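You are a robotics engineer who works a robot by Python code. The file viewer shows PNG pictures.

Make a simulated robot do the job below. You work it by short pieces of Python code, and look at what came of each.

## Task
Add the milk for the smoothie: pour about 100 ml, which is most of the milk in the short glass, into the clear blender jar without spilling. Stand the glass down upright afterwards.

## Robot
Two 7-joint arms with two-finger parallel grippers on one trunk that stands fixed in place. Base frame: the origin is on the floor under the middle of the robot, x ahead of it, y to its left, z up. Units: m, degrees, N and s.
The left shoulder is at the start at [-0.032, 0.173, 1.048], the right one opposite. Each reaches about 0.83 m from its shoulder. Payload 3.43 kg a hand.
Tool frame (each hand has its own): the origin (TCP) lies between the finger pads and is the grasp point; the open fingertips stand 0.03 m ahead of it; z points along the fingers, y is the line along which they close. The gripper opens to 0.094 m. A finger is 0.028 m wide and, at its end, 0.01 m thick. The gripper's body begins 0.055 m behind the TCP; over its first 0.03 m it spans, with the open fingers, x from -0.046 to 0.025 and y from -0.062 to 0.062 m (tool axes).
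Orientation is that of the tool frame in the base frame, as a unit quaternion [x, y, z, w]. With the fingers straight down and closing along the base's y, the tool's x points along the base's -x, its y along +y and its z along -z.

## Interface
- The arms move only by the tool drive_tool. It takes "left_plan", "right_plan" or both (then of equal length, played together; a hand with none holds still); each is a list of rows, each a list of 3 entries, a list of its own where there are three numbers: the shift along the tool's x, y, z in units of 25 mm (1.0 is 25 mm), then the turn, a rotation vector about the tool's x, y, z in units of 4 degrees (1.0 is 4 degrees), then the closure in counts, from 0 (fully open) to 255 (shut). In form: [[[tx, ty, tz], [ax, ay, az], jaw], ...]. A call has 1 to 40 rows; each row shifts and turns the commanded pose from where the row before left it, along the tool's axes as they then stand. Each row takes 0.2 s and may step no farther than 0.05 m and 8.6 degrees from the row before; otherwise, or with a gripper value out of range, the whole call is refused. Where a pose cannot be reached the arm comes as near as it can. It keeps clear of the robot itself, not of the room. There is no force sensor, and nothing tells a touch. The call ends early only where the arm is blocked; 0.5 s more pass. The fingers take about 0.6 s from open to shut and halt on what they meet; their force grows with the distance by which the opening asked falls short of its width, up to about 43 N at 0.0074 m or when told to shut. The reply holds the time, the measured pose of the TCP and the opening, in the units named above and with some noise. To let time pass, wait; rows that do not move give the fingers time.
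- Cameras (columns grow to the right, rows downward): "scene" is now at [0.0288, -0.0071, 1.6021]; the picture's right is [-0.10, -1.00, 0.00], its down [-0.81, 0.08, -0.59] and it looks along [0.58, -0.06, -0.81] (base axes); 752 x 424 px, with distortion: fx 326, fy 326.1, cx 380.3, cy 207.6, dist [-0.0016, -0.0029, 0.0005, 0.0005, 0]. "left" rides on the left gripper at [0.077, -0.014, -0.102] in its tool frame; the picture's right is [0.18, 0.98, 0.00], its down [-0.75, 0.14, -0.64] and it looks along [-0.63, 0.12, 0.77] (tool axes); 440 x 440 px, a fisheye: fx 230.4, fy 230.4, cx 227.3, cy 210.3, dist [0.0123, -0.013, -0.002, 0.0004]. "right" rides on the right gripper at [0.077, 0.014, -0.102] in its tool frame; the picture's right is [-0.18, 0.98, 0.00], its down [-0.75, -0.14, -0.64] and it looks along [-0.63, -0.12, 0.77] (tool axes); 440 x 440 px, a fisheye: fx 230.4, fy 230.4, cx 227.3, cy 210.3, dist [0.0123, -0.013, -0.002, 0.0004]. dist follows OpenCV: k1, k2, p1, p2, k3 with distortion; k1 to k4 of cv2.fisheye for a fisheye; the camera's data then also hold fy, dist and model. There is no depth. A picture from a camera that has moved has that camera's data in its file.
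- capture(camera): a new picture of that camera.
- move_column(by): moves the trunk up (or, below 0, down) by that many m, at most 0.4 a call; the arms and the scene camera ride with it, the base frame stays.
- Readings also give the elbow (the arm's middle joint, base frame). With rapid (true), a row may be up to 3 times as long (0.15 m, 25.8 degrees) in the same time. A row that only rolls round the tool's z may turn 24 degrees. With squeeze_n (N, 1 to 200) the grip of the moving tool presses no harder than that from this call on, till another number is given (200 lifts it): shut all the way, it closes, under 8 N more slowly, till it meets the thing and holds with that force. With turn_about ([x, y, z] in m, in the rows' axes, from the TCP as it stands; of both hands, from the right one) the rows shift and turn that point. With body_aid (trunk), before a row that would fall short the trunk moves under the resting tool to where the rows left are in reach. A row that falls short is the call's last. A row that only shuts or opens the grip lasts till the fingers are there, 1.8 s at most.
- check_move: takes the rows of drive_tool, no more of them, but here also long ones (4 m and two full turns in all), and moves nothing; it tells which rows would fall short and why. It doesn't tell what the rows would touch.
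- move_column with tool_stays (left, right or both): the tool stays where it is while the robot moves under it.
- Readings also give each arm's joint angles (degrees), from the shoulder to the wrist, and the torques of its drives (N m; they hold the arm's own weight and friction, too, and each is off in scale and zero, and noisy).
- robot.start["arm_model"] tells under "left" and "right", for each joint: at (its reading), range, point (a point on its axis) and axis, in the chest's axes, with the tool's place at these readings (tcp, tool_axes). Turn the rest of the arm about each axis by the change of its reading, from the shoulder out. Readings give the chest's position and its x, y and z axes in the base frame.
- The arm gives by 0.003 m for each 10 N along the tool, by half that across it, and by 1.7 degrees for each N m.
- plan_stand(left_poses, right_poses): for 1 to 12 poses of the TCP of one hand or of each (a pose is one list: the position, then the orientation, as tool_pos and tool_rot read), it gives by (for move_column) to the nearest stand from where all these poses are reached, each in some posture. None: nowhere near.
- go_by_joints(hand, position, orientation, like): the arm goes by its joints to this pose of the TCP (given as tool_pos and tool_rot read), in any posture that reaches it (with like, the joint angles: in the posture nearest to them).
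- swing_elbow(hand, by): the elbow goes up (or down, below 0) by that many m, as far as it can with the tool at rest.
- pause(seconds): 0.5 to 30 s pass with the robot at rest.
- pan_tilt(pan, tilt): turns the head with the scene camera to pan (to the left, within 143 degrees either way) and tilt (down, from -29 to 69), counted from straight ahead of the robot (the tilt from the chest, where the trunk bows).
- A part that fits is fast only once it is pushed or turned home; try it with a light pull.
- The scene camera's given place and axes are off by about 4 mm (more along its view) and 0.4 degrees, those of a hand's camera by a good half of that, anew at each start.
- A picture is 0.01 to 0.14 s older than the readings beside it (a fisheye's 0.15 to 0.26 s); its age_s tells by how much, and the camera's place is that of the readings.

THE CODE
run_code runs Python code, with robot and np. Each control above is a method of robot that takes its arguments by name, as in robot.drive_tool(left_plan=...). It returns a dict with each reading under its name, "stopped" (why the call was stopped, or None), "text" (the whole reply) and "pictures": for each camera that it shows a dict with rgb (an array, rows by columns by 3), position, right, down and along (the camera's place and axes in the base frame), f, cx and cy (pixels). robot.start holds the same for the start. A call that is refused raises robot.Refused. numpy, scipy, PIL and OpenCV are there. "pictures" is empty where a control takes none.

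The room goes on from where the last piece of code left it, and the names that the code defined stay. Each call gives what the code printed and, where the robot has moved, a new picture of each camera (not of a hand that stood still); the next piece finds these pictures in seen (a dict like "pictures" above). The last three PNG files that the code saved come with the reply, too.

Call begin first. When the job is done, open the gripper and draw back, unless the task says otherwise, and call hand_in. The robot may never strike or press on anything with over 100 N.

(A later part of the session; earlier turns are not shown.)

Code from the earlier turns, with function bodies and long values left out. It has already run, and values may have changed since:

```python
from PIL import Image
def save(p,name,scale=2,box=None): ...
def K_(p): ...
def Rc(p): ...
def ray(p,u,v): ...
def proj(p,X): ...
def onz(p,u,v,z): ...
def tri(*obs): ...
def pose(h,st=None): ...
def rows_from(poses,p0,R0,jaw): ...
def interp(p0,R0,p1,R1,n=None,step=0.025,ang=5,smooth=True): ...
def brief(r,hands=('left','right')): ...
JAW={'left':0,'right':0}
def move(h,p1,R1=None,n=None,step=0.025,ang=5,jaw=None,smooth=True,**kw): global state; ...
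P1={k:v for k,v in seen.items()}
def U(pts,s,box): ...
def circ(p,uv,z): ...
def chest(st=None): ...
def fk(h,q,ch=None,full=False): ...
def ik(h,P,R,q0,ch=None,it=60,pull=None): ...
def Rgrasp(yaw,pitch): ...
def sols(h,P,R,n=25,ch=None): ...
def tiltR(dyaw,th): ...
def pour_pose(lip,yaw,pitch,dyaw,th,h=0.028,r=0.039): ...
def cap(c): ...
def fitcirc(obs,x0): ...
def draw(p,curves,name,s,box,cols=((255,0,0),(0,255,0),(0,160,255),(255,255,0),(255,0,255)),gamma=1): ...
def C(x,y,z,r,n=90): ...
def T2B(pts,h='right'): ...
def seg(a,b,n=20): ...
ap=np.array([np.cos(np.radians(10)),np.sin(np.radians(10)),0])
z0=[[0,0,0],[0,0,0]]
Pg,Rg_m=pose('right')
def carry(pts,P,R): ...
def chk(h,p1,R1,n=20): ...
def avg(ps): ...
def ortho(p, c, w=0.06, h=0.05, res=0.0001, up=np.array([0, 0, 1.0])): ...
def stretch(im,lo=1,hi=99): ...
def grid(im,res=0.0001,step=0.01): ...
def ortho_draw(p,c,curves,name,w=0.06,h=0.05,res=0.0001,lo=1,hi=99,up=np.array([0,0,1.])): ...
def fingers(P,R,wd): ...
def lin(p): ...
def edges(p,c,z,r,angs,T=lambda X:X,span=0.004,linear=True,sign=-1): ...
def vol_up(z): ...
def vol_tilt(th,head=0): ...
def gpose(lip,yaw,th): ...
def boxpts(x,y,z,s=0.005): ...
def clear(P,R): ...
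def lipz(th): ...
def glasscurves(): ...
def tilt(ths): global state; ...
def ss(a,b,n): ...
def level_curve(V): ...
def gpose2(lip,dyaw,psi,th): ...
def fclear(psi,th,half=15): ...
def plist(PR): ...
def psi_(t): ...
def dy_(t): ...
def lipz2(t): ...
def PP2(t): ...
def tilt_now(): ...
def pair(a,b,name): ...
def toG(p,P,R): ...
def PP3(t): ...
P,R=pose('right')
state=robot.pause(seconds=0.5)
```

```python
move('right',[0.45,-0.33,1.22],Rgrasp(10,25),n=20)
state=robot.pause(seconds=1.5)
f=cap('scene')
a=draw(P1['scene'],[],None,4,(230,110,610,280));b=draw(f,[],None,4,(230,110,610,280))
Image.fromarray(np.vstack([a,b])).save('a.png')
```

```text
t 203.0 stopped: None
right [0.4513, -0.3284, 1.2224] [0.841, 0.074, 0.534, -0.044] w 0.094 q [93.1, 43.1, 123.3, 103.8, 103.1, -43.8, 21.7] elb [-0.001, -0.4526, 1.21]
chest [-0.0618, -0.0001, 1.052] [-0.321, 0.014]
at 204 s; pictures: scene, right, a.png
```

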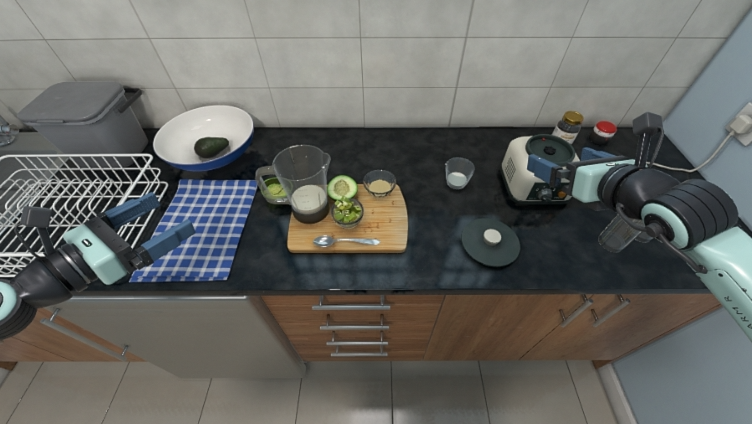

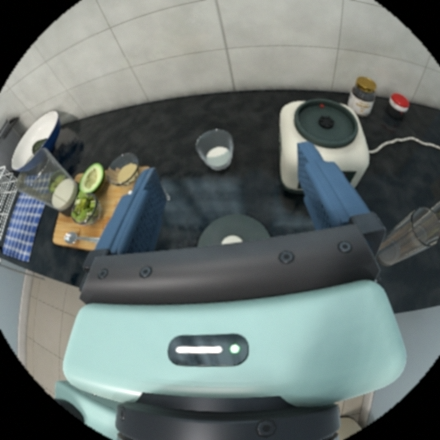

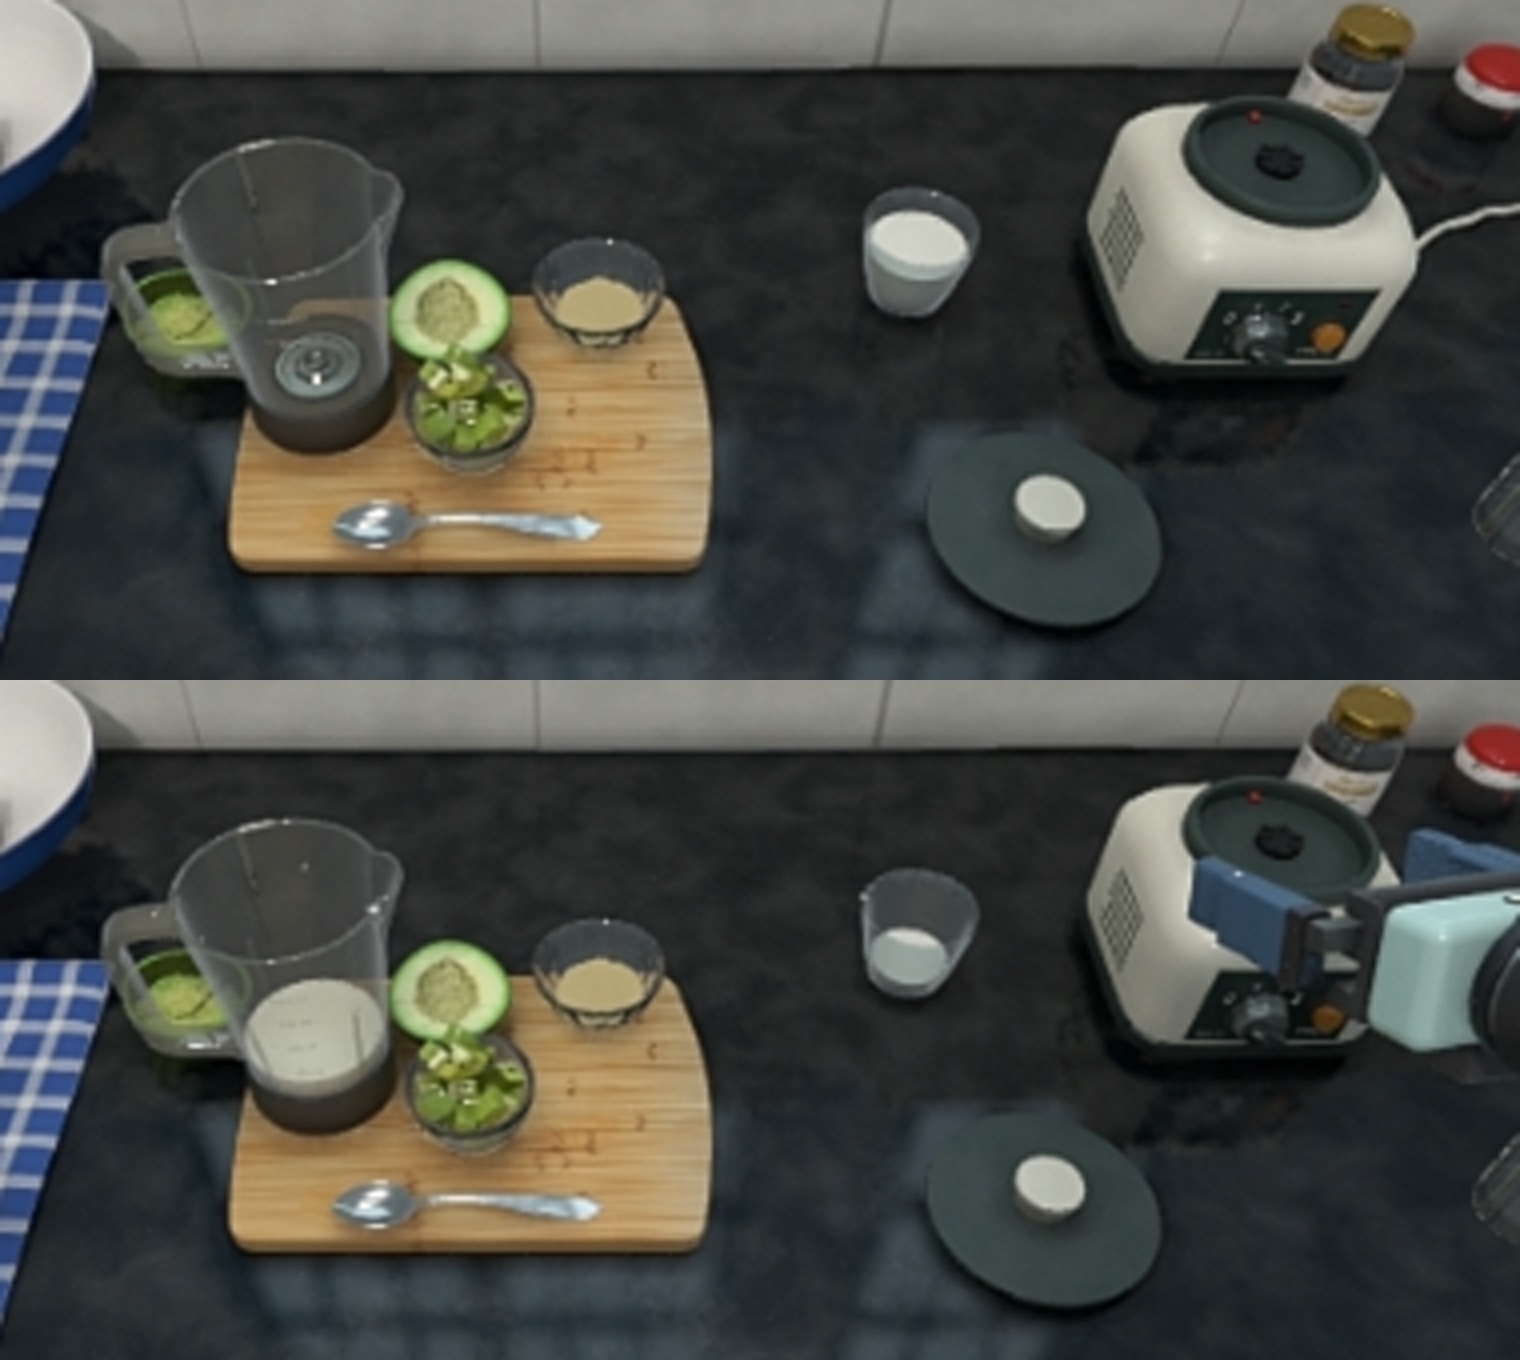

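Request:
hand_in()

```text
Handed in.
```

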